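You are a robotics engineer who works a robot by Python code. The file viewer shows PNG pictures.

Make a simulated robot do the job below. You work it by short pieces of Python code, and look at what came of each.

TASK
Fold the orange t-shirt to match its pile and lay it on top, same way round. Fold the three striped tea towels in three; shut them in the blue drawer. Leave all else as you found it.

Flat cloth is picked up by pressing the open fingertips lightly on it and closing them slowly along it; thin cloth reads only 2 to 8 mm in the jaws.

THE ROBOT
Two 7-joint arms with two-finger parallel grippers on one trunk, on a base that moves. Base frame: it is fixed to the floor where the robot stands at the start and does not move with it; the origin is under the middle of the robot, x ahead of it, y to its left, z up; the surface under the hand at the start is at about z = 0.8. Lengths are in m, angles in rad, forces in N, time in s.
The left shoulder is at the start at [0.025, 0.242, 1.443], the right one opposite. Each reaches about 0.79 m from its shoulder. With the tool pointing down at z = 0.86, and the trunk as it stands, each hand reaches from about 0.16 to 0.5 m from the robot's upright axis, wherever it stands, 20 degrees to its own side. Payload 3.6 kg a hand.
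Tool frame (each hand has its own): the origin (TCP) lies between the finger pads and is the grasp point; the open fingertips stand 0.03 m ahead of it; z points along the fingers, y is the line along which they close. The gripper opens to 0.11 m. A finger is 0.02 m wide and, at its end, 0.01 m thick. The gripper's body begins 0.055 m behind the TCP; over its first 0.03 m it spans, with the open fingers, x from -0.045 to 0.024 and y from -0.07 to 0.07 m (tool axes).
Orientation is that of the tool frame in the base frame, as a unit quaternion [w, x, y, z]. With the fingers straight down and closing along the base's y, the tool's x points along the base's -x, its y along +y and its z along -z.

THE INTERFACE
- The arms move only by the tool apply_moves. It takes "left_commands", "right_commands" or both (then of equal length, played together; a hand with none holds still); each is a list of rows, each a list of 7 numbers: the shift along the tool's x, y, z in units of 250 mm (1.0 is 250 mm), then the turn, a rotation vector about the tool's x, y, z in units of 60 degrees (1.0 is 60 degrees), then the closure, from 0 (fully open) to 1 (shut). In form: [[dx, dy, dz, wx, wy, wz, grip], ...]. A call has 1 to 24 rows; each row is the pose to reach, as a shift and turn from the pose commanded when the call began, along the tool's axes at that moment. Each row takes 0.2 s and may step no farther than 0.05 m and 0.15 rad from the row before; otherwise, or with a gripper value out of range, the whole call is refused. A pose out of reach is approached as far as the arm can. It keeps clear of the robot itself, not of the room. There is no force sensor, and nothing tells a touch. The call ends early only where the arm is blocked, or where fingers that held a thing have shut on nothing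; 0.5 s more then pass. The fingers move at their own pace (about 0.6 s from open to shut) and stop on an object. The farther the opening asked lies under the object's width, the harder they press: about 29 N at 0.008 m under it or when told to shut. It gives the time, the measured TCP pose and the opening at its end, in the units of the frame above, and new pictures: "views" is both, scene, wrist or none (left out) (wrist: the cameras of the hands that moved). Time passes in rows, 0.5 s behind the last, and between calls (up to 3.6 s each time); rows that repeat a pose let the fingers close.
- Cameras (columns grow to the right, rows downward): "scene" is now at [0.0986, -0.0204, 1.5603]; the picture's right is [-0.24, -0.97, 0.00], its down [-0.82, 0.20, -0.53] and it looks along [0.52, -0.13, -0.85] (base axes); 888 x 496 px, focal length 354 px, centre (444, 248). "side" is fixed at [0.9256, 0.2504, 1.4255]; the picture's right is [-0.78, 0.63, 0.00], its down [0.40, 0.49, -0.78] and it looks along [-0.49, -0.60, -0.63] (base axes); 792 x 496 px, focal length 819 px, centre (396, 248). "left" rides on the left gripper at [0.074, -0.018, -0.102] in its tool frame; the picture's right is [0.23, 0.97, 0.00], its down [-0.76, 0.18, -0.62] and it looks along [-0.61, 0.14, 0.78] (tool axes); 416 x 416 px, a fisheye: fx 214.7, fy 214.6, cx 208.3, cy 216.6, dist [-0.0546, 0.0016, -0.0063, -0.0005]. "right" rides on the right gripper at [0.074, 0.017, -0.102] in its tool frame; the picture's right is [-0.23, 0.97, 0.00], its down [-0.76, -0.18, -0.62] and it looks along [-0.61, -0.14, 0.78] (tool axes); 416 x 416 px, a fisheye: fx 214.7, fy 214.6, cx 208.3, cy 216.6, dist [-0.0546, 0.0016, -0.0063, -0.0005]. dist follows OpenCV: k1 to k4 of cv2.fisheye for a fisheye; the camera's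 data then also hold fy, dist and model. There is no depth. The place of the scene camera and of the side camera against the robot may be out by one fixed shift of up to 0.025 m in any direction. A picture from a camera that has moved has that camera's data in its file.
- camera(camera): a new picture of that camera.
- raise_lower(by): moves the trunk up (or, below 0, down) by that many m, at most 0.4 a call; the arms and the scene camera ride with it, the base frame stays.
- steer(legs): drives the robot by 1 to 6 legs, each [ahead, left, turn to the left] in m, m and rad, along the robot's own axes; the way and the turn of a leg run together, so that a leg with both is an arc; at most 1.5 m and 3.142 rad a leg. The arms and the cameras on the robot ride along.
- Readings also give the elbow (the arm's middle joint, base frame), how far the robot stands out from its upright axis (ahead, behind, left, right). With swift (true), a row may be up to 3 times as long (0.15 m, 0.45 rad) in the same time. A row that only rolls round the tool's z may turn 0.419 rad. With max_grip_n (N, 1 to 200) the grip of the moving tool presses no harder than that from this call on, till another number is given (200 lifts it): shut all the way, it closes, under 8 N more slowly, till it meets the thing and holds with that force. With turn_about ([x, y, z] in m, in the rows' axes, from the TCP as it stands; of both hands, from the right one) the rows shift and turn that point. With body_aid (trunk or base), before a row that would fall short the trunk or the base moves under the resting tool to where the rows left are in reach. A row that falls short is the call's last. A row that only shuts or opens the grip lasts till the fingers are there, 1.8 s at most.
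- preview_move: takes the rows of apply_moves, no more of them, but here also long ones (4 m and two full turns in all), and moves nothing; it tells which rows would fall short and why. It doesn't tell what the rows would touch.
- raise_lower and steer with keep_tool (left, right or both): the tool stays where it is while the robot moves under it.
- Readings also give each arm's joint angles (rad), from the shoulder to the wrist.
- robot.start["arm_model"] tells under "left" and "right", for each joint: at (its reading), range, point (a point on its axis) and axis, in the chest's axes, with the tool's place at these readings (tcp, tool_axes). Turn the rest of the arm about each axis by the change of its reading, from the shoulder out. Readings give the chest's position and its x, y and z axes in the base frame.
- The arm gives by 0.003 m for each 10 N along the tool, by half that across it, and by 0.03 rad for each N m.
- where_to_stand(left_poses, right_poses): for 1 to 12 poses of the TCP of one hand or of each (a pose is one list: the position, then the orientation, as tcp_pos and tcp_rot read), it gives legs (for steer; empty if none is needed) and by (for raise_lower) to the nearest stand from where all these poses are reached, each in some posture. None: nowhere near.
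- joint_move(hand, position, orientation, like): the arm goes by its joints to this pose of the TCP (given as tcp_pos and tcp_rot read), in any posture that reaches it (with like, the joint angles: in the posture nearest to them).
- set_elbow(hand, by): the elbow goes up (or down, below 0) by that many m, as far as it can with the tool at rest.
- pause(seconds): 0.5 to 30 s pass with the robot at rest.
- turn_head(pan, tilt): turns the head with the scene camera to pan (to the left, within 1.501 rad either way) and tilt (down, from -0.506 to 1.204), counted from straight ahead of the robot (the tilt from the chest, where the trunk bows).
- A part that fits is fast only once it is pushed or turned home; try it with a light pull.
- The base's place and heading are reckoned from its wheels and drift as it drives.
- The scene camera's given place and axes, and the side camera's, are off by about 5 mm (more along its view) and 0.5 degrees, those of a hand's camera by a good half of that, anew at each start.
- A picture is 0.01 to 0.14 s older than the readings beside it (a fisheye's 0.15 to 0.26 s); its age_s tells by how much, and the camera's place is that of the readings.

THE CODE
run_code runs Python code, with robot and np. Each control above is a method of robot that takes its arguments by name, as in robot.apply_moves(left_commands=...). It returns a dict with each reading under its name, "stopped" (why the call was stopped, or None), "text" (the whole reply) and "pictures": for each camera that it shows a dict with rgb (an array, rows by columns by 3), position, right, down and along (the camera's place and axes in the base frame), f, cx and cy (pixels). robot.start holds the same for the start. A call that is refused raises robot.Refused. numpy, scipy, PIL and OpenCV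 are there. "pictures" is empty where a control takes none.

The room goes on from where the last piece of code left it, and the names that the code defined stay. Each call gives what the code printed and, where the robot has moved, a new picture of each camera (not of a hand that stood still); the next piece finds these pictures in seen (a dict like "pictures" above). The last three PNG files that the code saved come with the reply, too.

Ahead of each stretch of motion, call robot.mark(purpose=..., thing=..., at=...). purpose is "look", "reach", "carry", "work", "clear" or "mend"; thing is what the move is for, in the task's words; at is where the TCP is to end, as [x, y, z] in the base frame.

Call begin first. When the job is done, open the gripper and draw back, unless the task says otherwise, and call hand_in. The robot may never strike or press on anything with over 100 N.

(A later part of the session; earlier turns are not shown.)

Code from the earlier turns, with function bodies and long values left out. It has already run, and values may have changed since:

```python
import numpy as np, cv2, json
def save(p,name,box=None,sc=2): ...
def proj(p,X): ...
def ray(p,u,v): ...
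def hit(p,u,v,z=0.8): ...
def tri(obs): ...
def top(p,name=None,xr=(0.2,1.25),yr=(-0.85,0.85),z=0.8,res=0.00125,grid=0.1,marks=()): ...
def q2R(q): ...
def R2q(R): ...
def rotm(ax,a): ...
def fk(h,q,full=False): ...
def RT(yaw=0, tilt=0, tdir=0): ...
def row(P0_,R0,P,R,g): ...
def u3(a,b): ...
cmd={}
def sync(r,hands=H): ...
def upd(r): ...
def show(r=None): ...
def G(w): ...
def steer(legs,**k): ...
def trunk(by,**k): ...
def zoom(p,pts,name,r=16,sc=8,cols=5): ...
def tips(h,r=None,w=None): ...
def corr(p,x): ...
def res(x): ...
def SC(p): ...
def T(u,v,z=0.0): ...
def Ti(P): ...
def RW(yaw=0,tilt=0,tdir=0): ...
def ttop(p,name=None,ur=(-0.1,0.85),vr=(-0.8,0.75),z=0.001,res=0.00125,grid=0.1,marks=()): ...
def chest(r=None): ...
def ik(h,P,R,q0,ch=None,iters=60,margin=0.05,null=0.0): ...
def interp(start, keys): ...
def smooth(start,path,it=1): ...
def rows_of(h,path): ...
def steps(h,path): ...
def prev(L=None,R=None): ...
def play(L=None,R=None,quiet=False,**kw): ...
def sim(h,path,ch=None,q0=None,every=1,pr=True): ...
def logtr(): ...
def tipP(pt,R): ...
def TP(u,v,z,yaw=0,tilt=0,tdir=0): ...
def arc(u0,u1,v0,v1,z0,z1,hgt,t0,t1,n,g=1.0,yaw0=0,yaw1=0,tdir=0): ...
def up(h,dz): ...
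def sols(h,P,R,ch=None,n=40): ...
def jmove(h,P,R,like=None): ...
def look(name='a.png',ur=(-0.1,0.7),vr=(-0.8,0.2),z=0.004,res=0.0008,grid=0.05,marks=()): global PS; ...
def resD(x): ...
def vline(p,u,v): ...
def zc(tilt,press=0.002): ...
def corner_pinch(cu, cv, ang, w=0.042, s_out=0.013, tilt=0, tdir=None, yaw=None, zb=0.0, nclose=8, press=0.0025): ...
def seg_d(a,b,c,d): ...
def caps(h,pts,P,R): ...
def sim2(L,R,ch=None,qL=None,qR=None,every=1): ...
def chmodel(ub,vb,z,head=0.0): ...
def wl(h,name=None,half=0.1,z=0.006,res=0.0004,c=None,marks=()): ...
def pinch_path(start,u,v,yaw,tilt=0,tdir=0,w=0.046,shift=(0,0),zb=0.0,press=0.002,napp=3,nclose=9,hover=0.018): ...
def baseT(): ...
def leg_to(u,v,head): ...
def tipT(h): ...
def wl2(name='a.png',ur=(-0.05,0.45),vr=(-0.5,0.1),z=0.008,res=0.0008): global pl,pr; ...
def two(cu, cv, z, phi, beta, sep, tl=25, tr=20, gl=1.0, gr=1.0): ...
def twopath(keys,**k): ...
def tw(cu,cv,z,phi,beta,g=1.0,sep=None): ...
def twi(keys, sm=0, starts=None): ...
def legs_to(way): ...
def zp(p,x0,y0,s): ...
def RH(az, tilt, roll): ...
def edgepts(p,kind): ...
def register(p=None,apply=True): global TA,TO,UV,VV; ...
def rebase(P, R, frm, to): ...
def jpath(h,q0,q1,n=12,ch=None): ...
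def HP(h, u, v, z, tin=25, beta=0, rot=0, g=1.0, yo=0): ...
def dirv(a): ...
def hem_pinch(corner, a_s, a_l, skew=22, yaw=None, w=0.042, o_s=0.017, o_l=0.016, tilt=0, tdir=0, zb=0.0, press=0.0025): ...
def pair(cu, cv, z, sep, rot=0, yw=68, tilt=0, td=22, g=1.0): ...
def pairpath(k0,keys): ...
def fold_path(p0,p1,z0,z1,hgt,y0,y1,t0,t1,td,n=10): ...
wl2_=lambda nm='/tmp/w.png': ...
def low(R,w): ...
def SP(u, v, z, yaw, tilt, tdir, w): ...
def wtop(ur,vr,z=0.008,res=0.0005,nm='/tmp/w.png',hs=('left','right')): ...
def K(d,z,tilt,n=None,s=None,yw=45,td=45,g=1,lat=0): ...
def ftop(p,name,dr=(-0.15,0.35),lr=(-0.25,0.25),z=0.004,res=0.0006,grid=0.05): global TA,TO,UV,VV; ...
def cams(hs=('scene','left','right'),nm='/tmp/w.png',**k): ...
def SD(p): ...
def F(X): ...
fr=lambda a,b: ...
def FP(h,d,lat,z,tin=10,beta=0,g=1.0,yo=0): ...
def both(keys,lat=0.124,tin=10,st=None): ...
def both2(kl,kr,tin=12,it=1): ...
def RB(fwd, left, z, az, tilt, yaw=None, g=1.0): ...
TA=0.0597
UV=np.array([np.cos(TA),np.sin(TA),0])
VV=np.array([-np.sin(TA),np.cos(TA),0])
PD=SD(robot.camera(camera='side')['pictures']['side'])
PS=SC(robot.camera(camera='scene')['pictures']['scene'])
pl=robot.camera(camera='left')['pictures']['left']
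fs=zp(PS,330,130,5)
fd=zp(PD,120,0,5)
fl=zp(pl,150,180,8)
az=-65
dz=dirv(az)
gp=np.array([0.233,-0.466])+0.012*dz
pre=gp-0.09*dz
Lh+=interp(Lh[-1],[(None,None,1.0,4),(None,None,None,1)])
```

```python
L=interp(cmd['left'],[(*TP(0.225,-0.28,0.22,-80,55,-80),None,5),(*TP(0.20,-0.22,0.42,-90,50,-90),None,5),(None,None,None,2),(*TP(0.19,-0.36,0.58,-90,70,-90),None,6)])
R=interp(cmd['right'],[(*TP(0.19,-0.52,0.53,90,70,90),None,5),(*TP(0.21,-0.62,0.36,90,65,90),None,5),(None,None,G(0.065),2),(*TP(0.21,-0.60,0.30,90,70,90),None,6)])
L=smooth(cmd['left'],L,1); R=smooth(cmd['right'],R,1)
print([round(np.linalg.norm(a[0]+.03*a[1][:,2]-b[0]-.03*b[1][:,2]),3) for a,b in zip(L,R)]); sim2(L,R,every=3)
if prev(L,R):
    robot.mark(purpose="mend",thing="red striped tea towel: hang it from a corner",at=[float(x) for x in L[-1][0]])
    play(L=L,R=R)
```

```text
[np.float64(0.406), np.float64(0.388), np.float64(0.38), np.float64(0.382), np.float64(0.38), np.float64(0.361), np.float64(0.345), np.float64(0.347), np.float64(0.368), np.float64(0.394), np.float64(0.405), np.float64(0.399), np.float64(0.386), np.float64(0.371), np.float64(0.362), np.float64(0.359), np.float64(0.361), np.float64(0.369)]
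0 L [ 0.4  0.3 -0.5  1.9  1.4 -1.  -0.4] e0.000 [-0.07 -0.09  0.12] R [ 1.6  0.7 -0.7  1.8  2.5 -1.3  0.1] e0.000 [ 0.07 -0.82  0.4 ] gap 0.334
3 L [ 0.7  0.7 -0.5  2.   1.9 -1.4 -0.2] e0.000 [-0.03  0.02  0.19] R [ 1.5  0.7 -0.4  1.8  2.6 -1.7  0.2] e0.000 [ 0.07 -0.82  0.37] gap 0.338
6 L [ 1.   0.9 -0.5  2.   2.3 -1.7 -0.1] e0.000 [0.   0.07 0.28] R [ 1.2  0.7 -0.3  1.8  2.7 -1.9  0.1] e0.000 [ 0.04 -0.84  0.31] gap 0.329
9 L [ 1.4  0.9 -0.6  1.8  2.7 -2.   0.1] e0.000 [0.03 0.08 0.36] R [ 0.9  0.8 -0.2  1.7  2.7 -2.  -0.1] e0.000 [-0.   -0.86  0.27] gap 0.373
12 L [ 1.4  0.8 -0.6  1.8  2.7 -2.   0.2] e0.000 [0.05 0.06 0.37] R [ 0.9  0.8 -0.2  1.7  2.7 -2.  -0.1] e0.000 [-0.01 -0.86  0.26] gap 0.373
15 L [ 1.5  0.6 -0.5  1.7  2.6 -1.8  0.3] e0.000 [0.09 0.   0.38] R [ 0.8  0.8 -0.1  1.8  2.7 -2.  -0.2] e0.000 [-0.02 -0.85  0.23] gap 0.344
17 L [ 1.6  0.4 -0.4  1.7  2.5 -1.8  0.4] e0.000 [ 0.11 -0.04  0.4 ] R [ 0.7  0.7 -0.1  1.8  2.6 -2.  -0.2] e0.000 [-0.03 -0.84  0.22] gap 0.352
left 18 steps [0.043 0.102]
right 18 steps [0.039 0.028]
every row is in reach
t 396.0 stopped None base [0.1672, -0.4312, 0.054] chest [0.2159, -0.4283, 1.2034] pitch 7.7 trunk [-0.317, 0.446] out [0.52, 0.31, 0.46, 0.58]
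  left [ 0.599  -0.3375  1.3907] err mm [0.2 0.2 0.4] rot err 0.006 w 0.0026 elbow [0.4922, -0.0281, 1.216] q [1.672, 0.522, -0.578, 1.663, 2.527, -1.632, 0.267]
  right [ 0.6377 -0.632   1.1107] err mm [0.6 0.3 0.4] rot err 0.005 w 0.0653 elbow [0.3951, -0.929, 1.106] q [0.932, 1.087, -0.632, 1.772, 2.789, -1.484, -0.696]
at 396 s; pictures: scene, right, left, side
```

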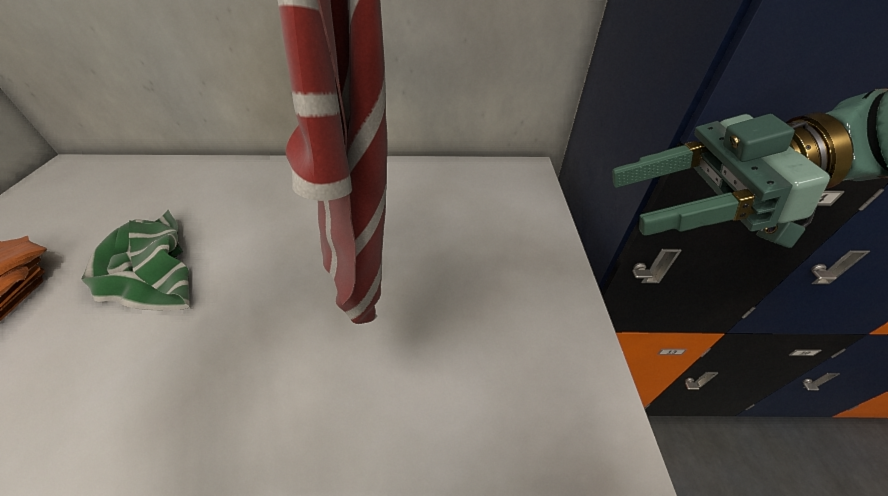

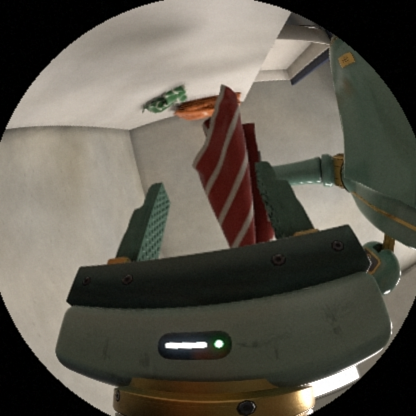

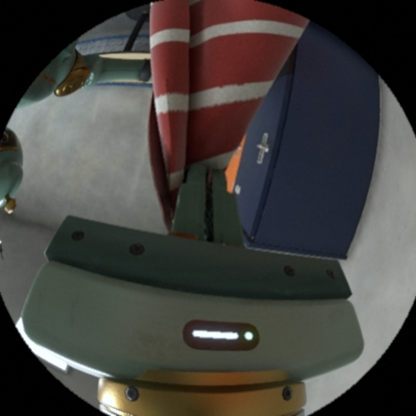

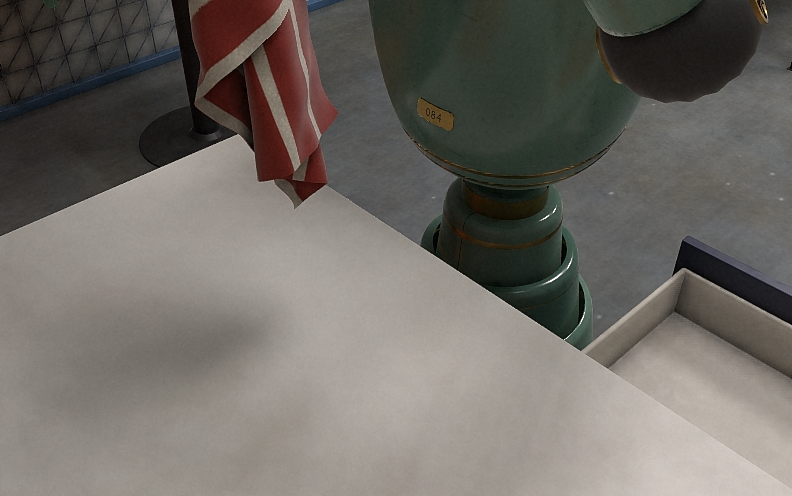

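```python
PD=SD(robot.camera(camera='side')['pictures']['side']); PS=SC(robot.camera(camera='scene')['pictures']['scene']); pr=robot.camera(camera='right')['pictures']['right']
save(PS,'/tmp/s.png',(240,0,440,340),3.4); save(PD,'/tmp/d.png',(160,0,380,220),4.5); save(pr,'/tmp/r.png',(160,70,310,260),6)
```

```text
at 400 s; pictures: s.png, d.png, r.png
```

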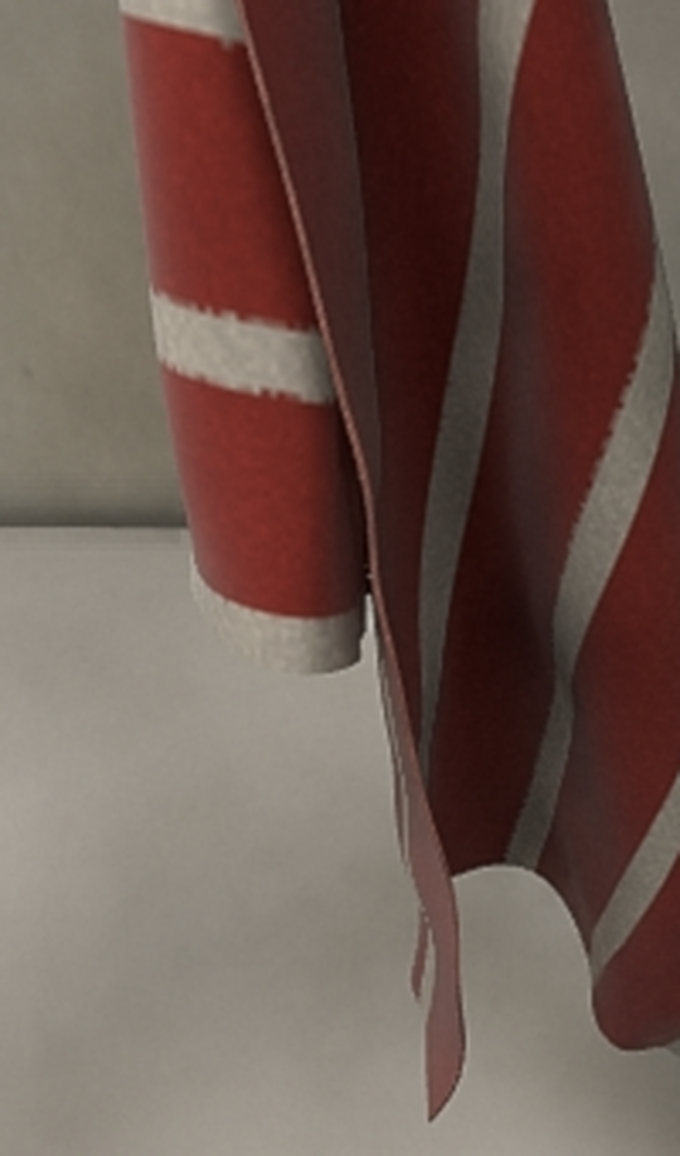

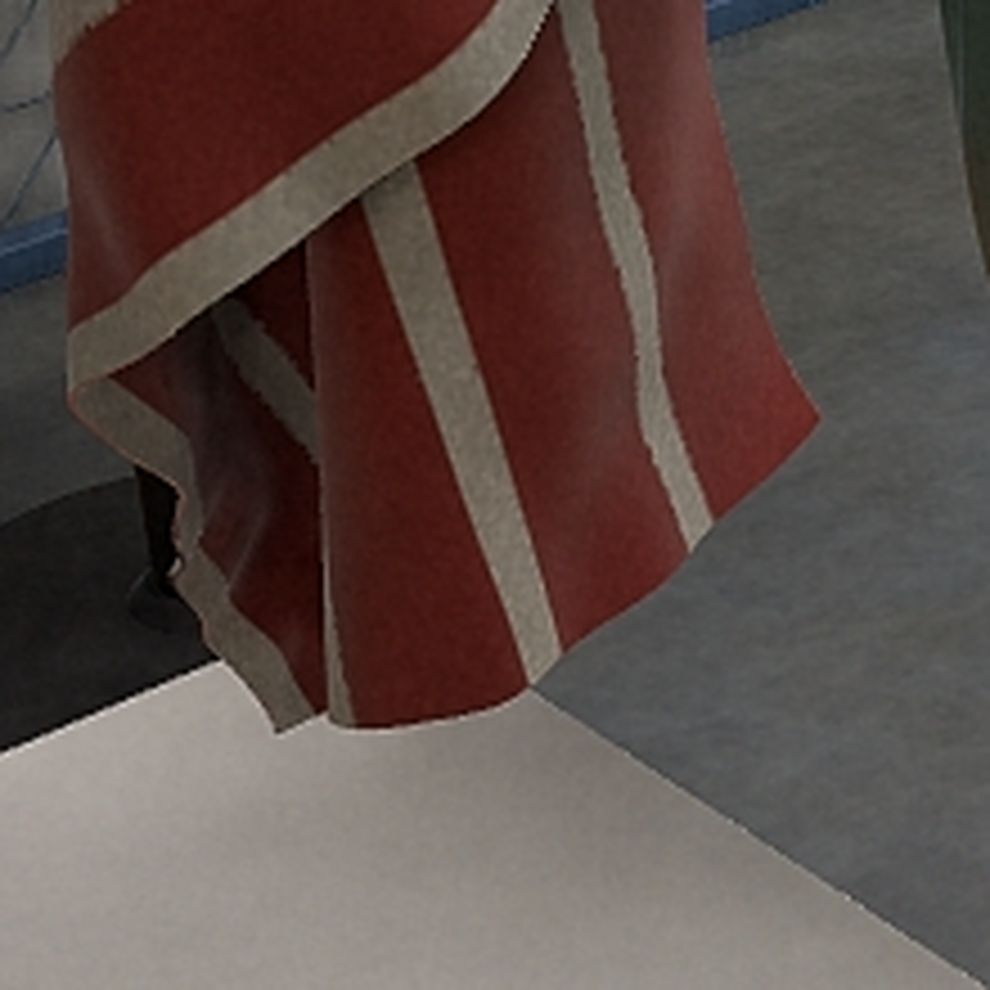

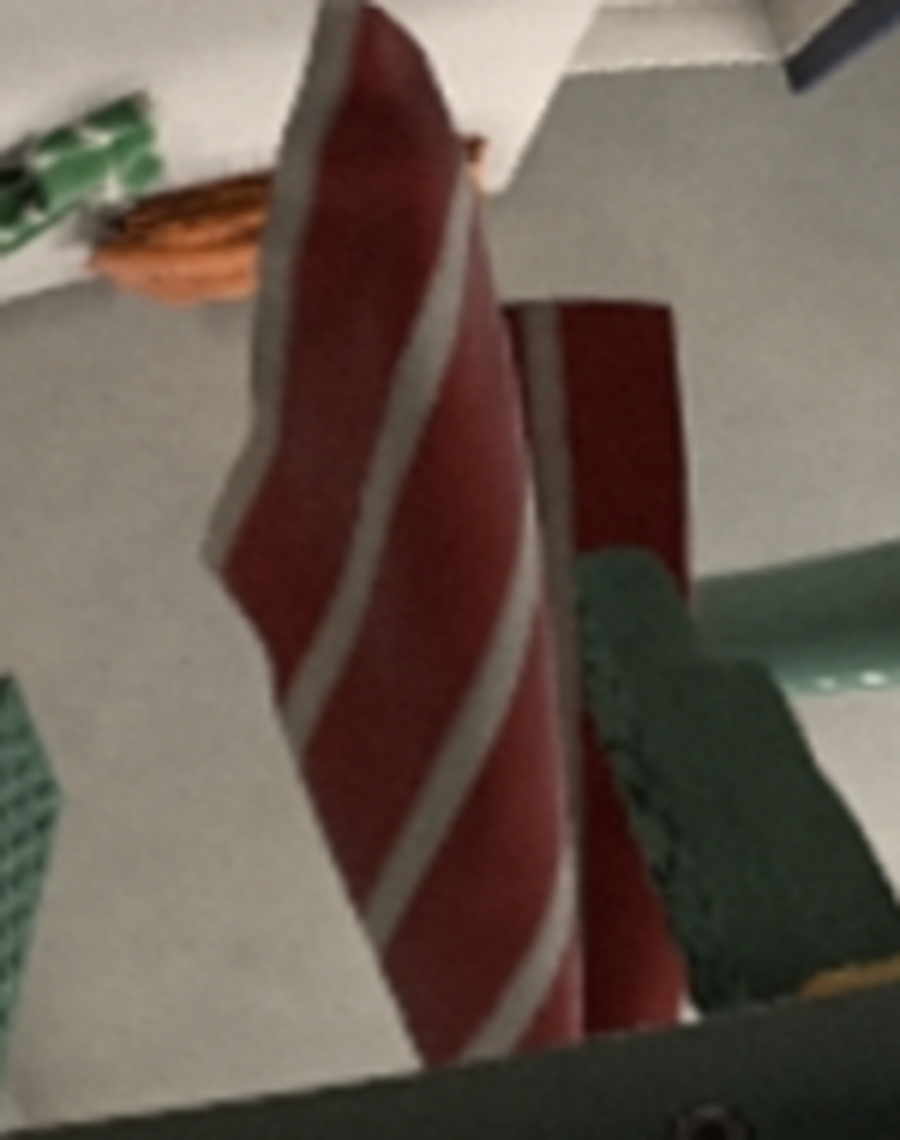

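```python
L=smooth(cmd['left'],interp(cmd['left'],[(*TP(0.26,-0.33,0.585,-10,70,-10),None,12)]),1)
R=smooth(cmd['right'],interp(cmd['right'],[(*TP(0.25,-0.55,0.20,90,78,90),None,12)]),1)
sim2(L,R,every=4)
if prev(L,R):
    robot.mark(purpose="reach",thing="second corner of the red striped tea towel",at=[float(x) for x in R[-1][0]])
    play(L=L,R=R)
```

```text
0 L [ 1.7  0.6 -0.6  1.7  2.4 -1.6  0.4] e0.000 [ 0.1  -0.01  0.42] R [ 0.8  0.9 -0.4  1.8  2.7 -1.6 -0.5] e0.000 [-0.04 -0.88  0.26] gap 0.356
4 L [ 1.8  0.7 -0.7  2.   2.  -1.5  0.8] e0.000 [0.08 0.02 0.45] R [ 0.7  0.7 -0.2  1.7  2.6 -1.8 -0.5] e0.000 [-0.03 -0.84  0.2 ] gap 0.373
8 L [ 2.   0.6 -1.   2.   1.7 -1.7  1.5] e0.000 [0.07 0.01 0.5 ] R [ 0.6  0.5 -0.1  1.6  2.5 -1.9 -0.5] e0.000 [-0.03 -0.8   0.18] gap 0.373
11 L [ 2.2  0.5 -1.2  2.   1.7 -2.   1.9] e0.000 [ 0.06 -0.02  0.56] R [ 0.6  0.4 -0.1  1.5  2.5 -1.9 -0.6] e0.000 [-0.03 -0.77  0.16] gap 0.373
left 12 steps [0.004 0.116]
right 12 steps [0.01  0.012]
every row is in reach
t 406.1 stopped None base [0.1672, -0.4312, 0.054] chest [0.2163, -0.4282, 1.2028] pitch 7.7 trunk [-0.317, 0.446] out [0.56, 0.31, 0.44, 0.53]
  left [ 0.6411 -0.3279  1.3953] err mm [0.6 0.5 0. ] rot err 0.005 w 0.0026 elbow [0.4539, -0.0403, 1.3509] q [2.227, 0.524, -1.204, 1.991, 1.717, -1.986, 1.899]
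  right [ 0.6737 -0.5808  1.0062] err mm [-0.3  0.3 -0. ] rot err 0.008 w 0.0653 elbow [0.4171, -0.8718, 1.0321] q [0.782, 0.808, -0.654, 1.531, 2.693, -1.436, -0.956]
at 406 s; pictures: scene, right, left, side
```

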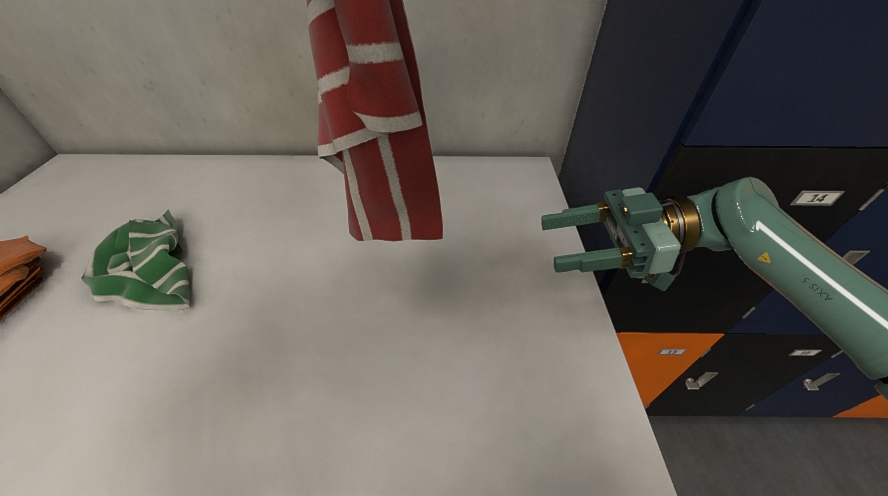

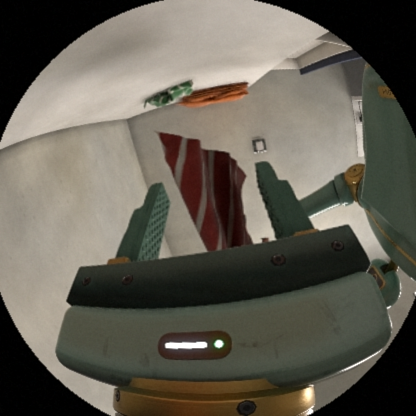

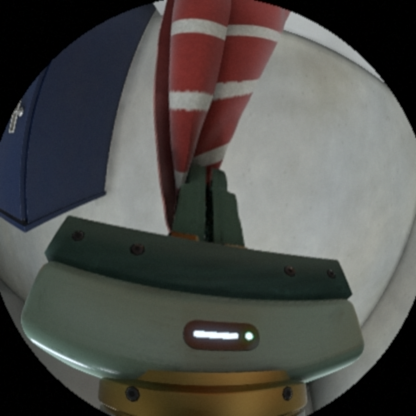

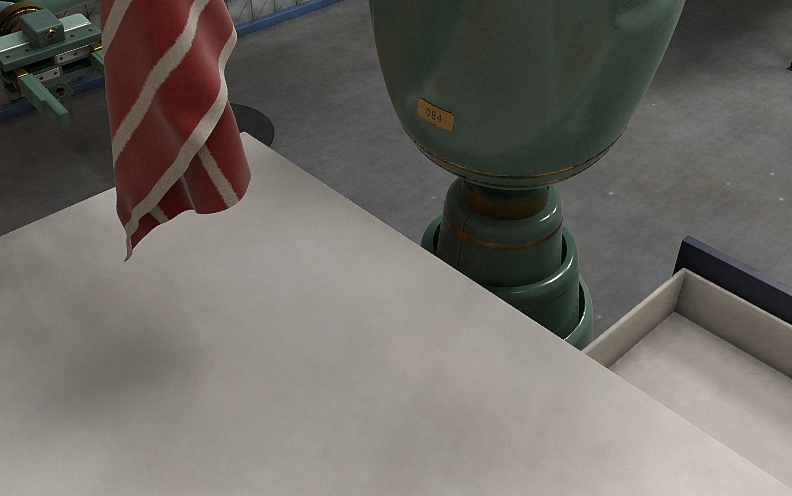

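```python
def three(sb,db,h,hb,ss=4,ds=4,hs=5):
    global PS,PD,PH,fs,fd,fh
    PD=SD(robot.camera(camera='side')['pictures']['side']); PS=SC(robot.camera(camera='scene')['pictures']['scene']); PH=robot.camera(camera=h)['pictures'][h]
    save(PS,'/tmp/s.png',sb,ss); save(PD,'/tmp/d.png',db,ds); save(PH,'/tmp/h.png',hb,hs)
    fs=zp(PS,sb[0],sb[1],ss); fd=zp(PD,db[0],db[1],ds); fh=zp(PH,hb[0],hb[1],hs)
def tr(*obs):
    X,e=tri(obs); print(Ti(X).round(3),np.round(e,4)); return Ti(X)
three((300,120,540,340),(80,40,360,300),'right',(120,90,300,270))
```

```text
at 407 s; pictures: s.png, d.png, h.png
```

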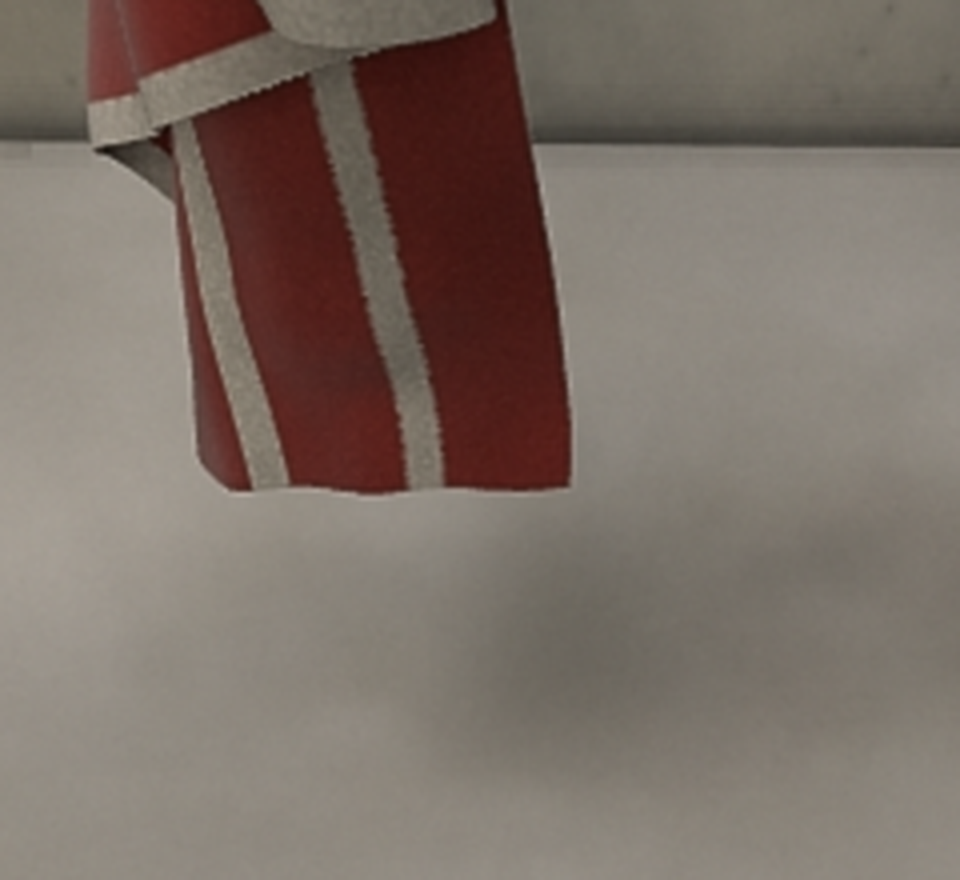

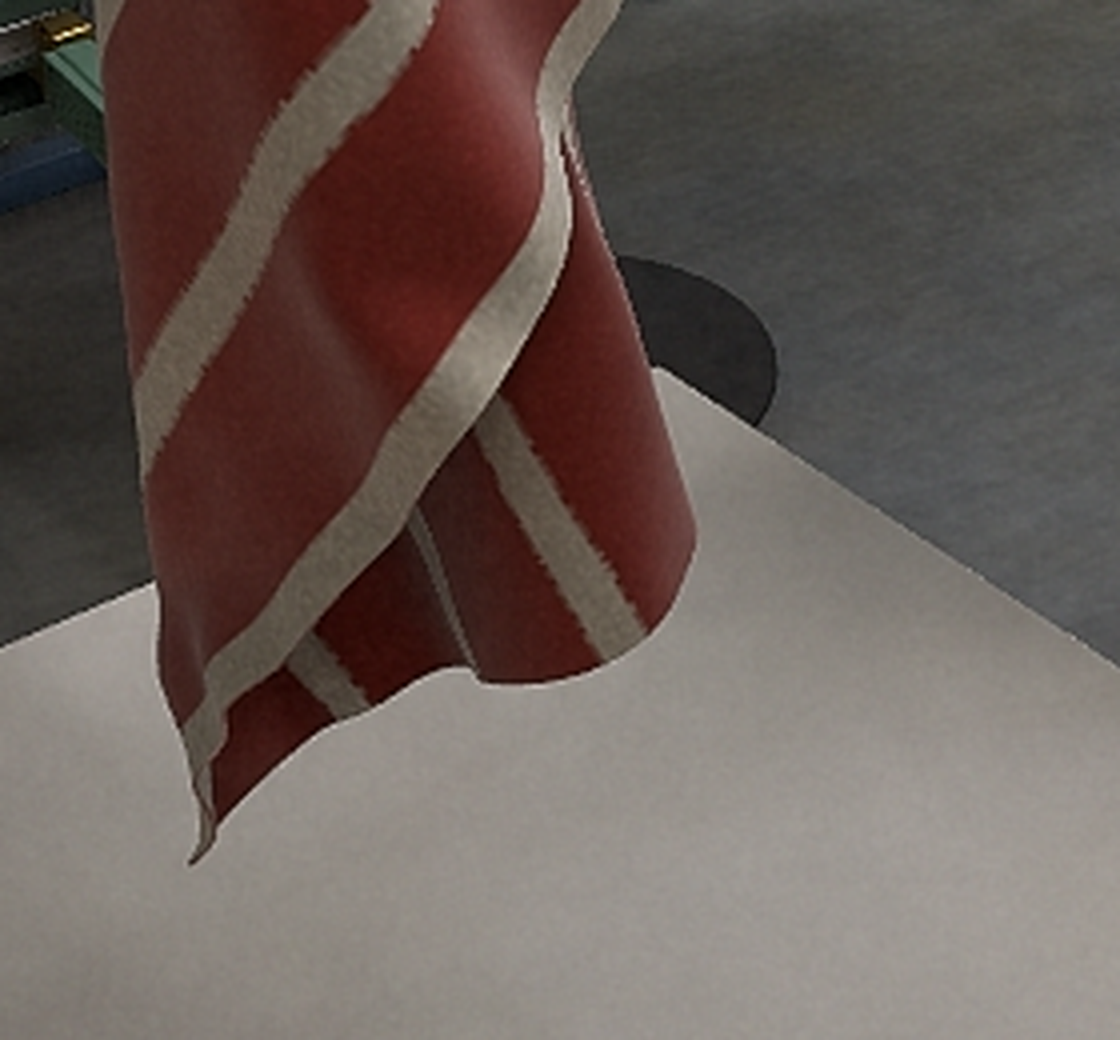

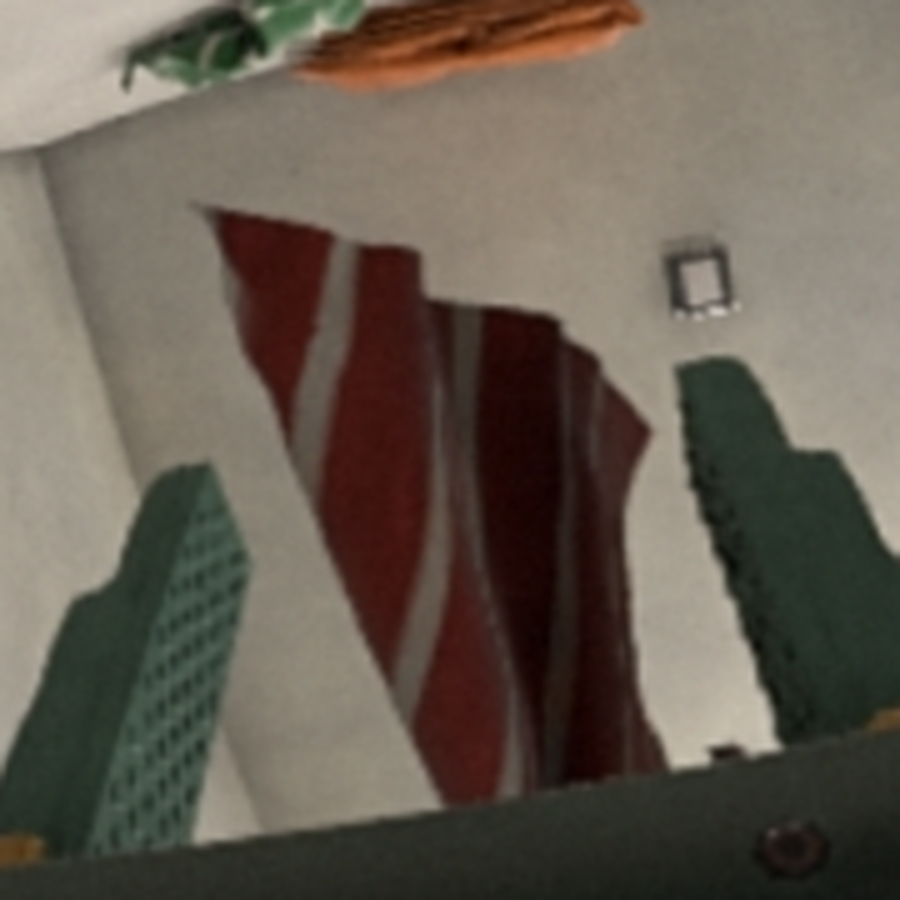

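```python
print(tr(fs(571,486),fh(651,431)))
print(tr(fs(425,490),fh(600,378)))
import inspect
show()
```

```text
[ 0.213 -0.416  0.246] [0.0056 0.0056]
[ 0.21258805 -0.4164825   0.24613745]
[ 0.221 -0.374  0.238] [0.0044 0.0044]
[ 0.22070386 -0.37440247  0.23821618]
t 406.1 stopped None base [0.1672, -0.4312, 0.054] chest [0.2163, -0.4282, 1.2028] pitch 7.7 trunk [-0.317, 0.446] out [0.56, 0.31, 0.44, 0.53]
  left [ 0.6411 -0.3279  1.3953] err mm [0.6 0.5 0. ] rot err 0.005 w 0.0026 elbow [0.4539, -0.0403, 1.3509] q [2.227, 0.524, -1.204, 1.991, 1.717, -1.986, 1.899]
  right [ 0.6737 -0.5808  1.0062] err mm [-0.3  0.3 -0. ] rot err 0.008 w 0.0653 elbow [0.4171, -0.8718, 1.0321] q [0.782, 0.808, -0.654, 1.531, 2.693, -1.436, -0.956]
at 407 s; pictures: none, as the robot has not moved
```

```python
three((0,0,888,496),(0,0,792,496),'right',(0,0,416,416),1,1,2)
print(Ti(cmd['right'][0]), tipT('right'), tipT('left'))
```

```text
[ 0.25       -0.57934443  0.20623735] [ 0.25 -0.55  0.2 ] [ 0.26  -0.33   0.585]
at 409 s; pictures: s.png, d.png, h.png
```

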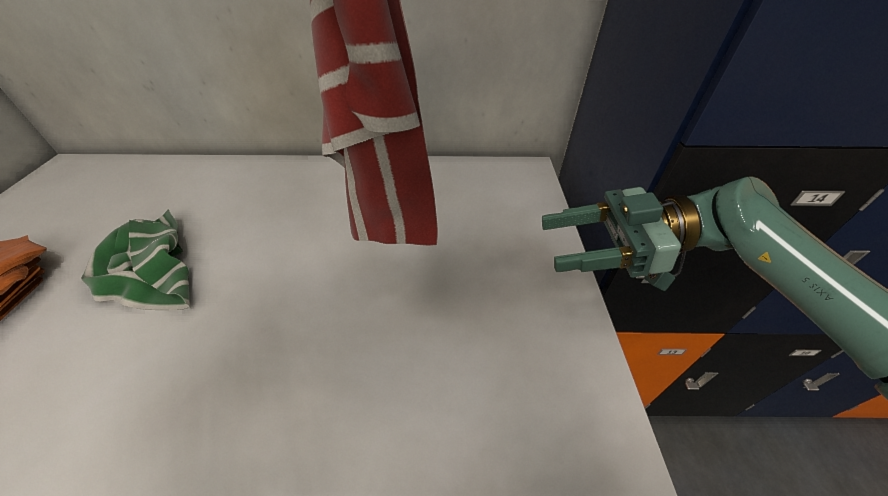

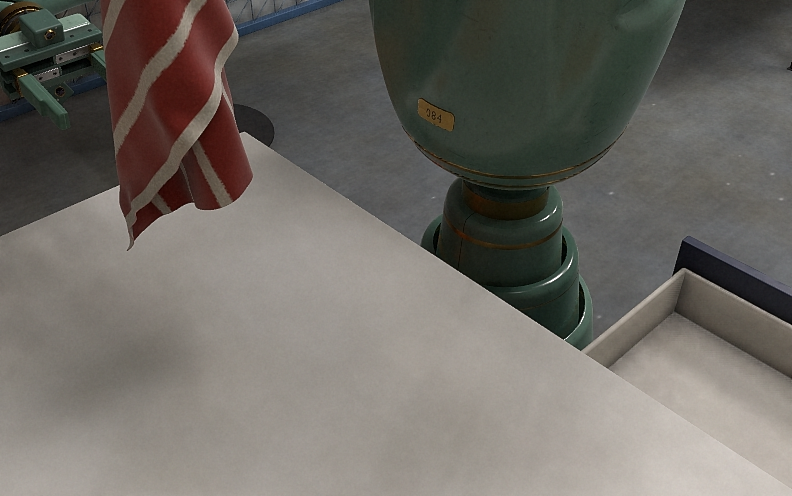

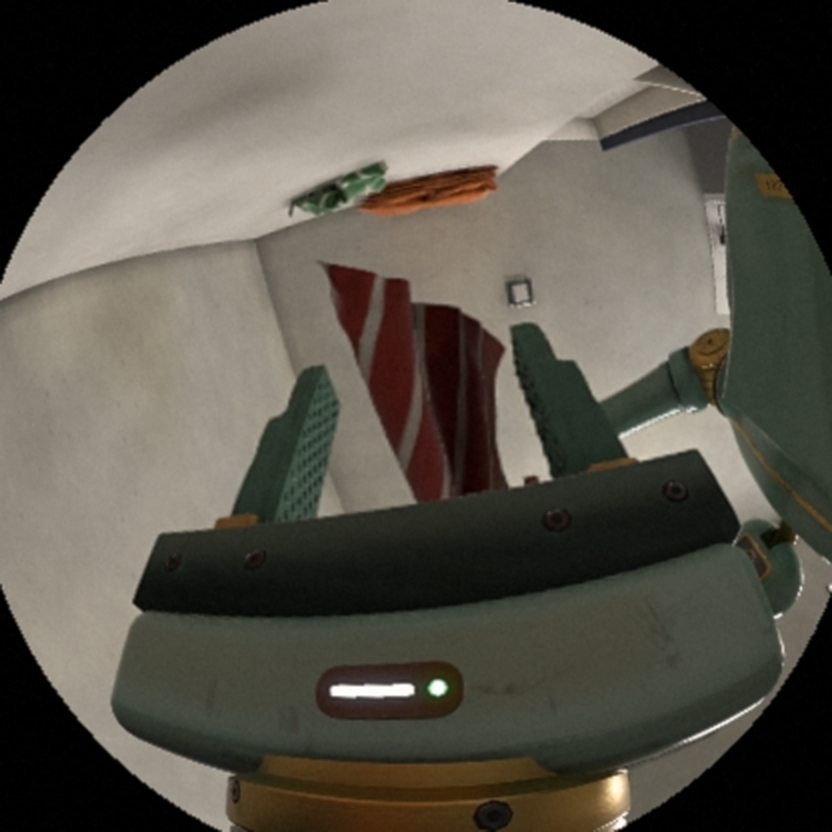

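```python
three((300,120,460,270),(80,100,280,270),'right',(140,110,290,270),5,4,6)
```

```text
at 409 s; pictures: s.png, d.png, h.png
```

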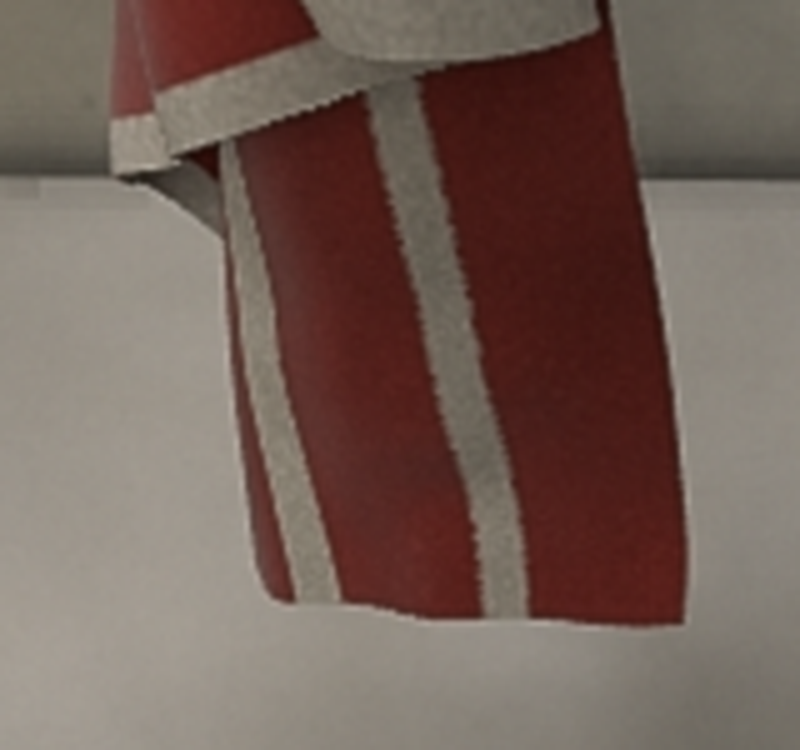

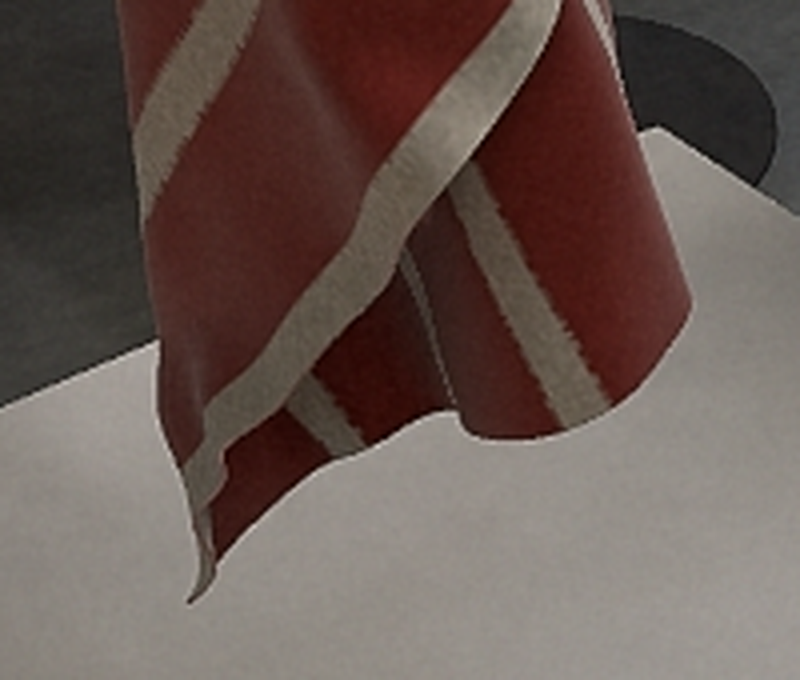

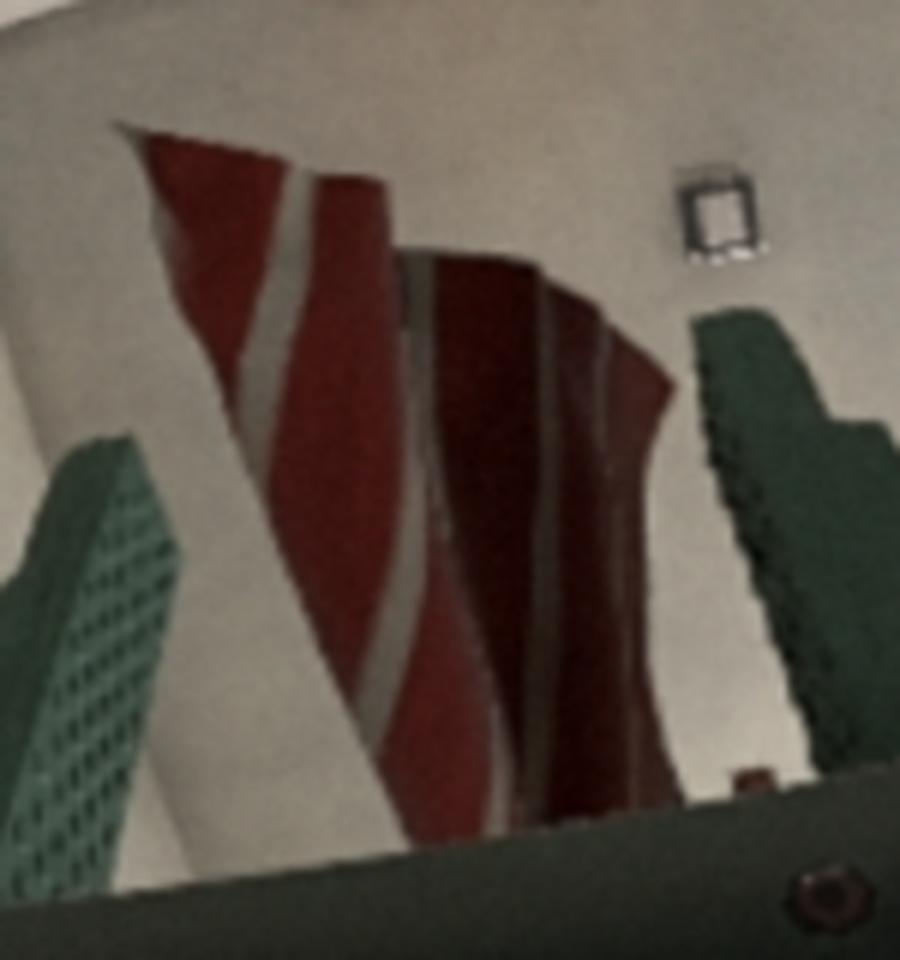

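```python
D=tr(fs(685,624),fh(676,385))
S1=tr(fs(505,620),fh(608,320))
S2=tr(fs(318,603),fh(546,274))
C=tr(fd(189,603),fh(112,122))
S4=tr(fd(350,452),fh(302,168))
print(np.linalg.norm(D-tipT('left')), np.linalg.norm(D-S1), np.linalg.norm(S1-S2))
print(Ti(PS['position']), Ti(PH['position']))
```

```text
[ 0.208 -0.41   0.246] [0.0055 0.0055]
[ 0.218 -0.368  0.237] [0.0053 0.0053]
[ 0.231 -0.322  0.23 ] [0.0052 0.0052]
[ 0.326 -0.397  0.152] [0.0069 0.0069]
[ 0.283 -0.396  0.174] [0.0048 0.0048]
0.352555070664733 0.043877542824602246 0.04838485814331537
[-0.06436924 -0.42022699  0.53319059] [ 0.23378289 -0.69507996  0.1569    ]
at 409 s; pictures: none, as the robot has not moved
```

```python
p=robot.camera(camera='left')['pictures']['left']; save(p,'/tmp/l.png',(0,0,416,416),2)
save(PS,'/tmp/s.png',(280,0,480,260),4)
print(cmd['left'][1].round(2))
```

```text
[[-0.34  0.11  0.93]
 [ 0.04  0.99 -0.11]
 [-0.94  0.   -0.34]]
at 409 s; pictures: l.png, s.png
```

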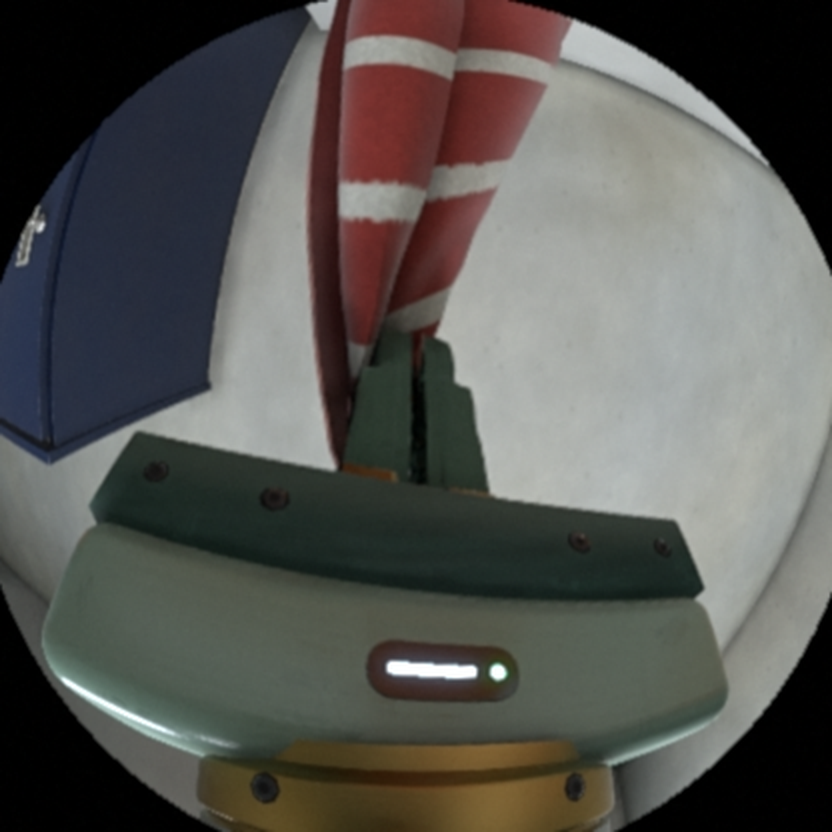

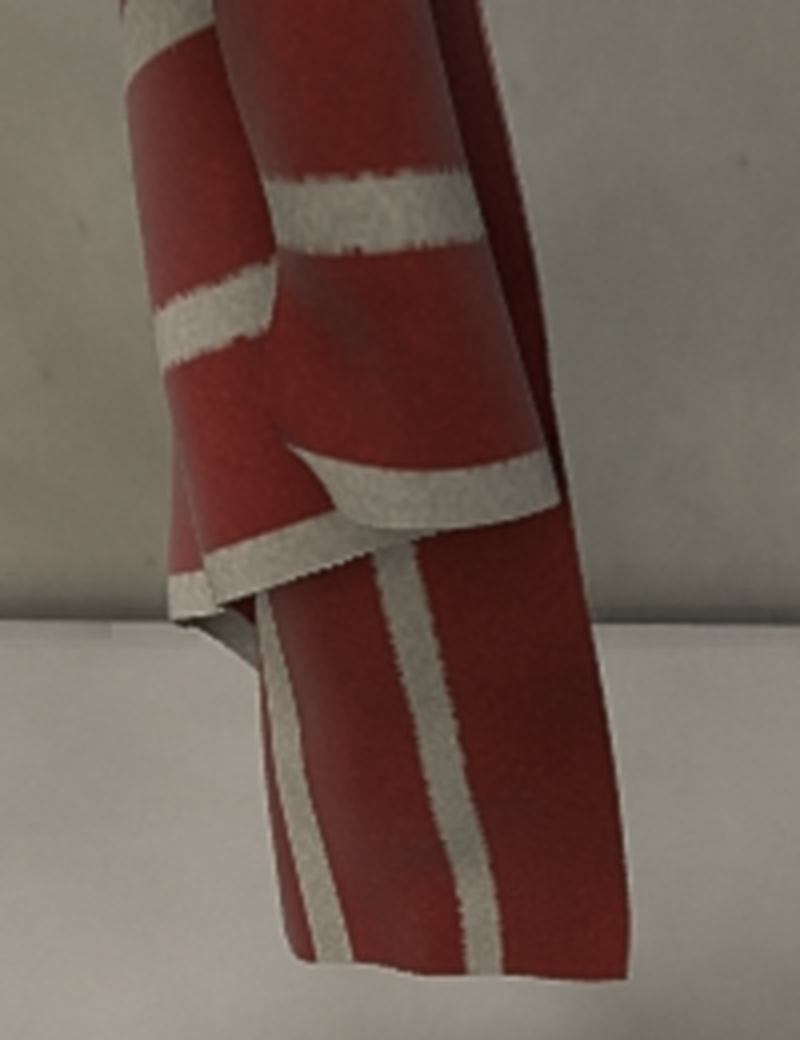

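```python
p1=TP(0.208,-0.46,0.257,85,80,85); p2=TP(0.216,-0.379,0.258,85,80,85)
Rp=smooth(cmd['right'],interp(cmd['right'],[(p1[0],p1[1],G(0.052),4),(p2[0],p2[1],None,3)]))
if prev(None,Rp):
    robot.mark(purpose='reach',thing='red striped tea towel, second corner',at=list(p2[0]))
    play(None,Rp)
    three((300,100,560,300),(60,0,300,270),'right',(120,100,320,300),4,3,5)
```

```text
right 7 steps [0.029 0.023]
every row is in reach
t 411.2 stopped None base [0.1672, -0.4312, 0.054] chest [0.2156, -0.4285, 1.2042] pitch 7.6 trunk [-0.317, 0.446] out [0.51, 0.31, 0.44, 0.48]
  left [ 0.6408 -0.3281  1.3953] err mm [0.3 0.3 0. ] rot err 0.007 w 0.0026 elbow [0.4541, -0.0389, 1.352] q [2.222, 0.525, -1.204, 1.997, 1.712, -1.981, 1.897]
  right [ 0.627  -0.4129  1.0629] err mm [ 0.1 -0.1 -0.3] rot err 0.005 w 0.0525 elbow [0.454, -0.8239, 1.0241] q [0.899, 0.635, -0.874, 1.911, 2.087, -0.833, -0.607]
at 411 s; pictures: scene, right, side, s.png, d.png, h.png
```

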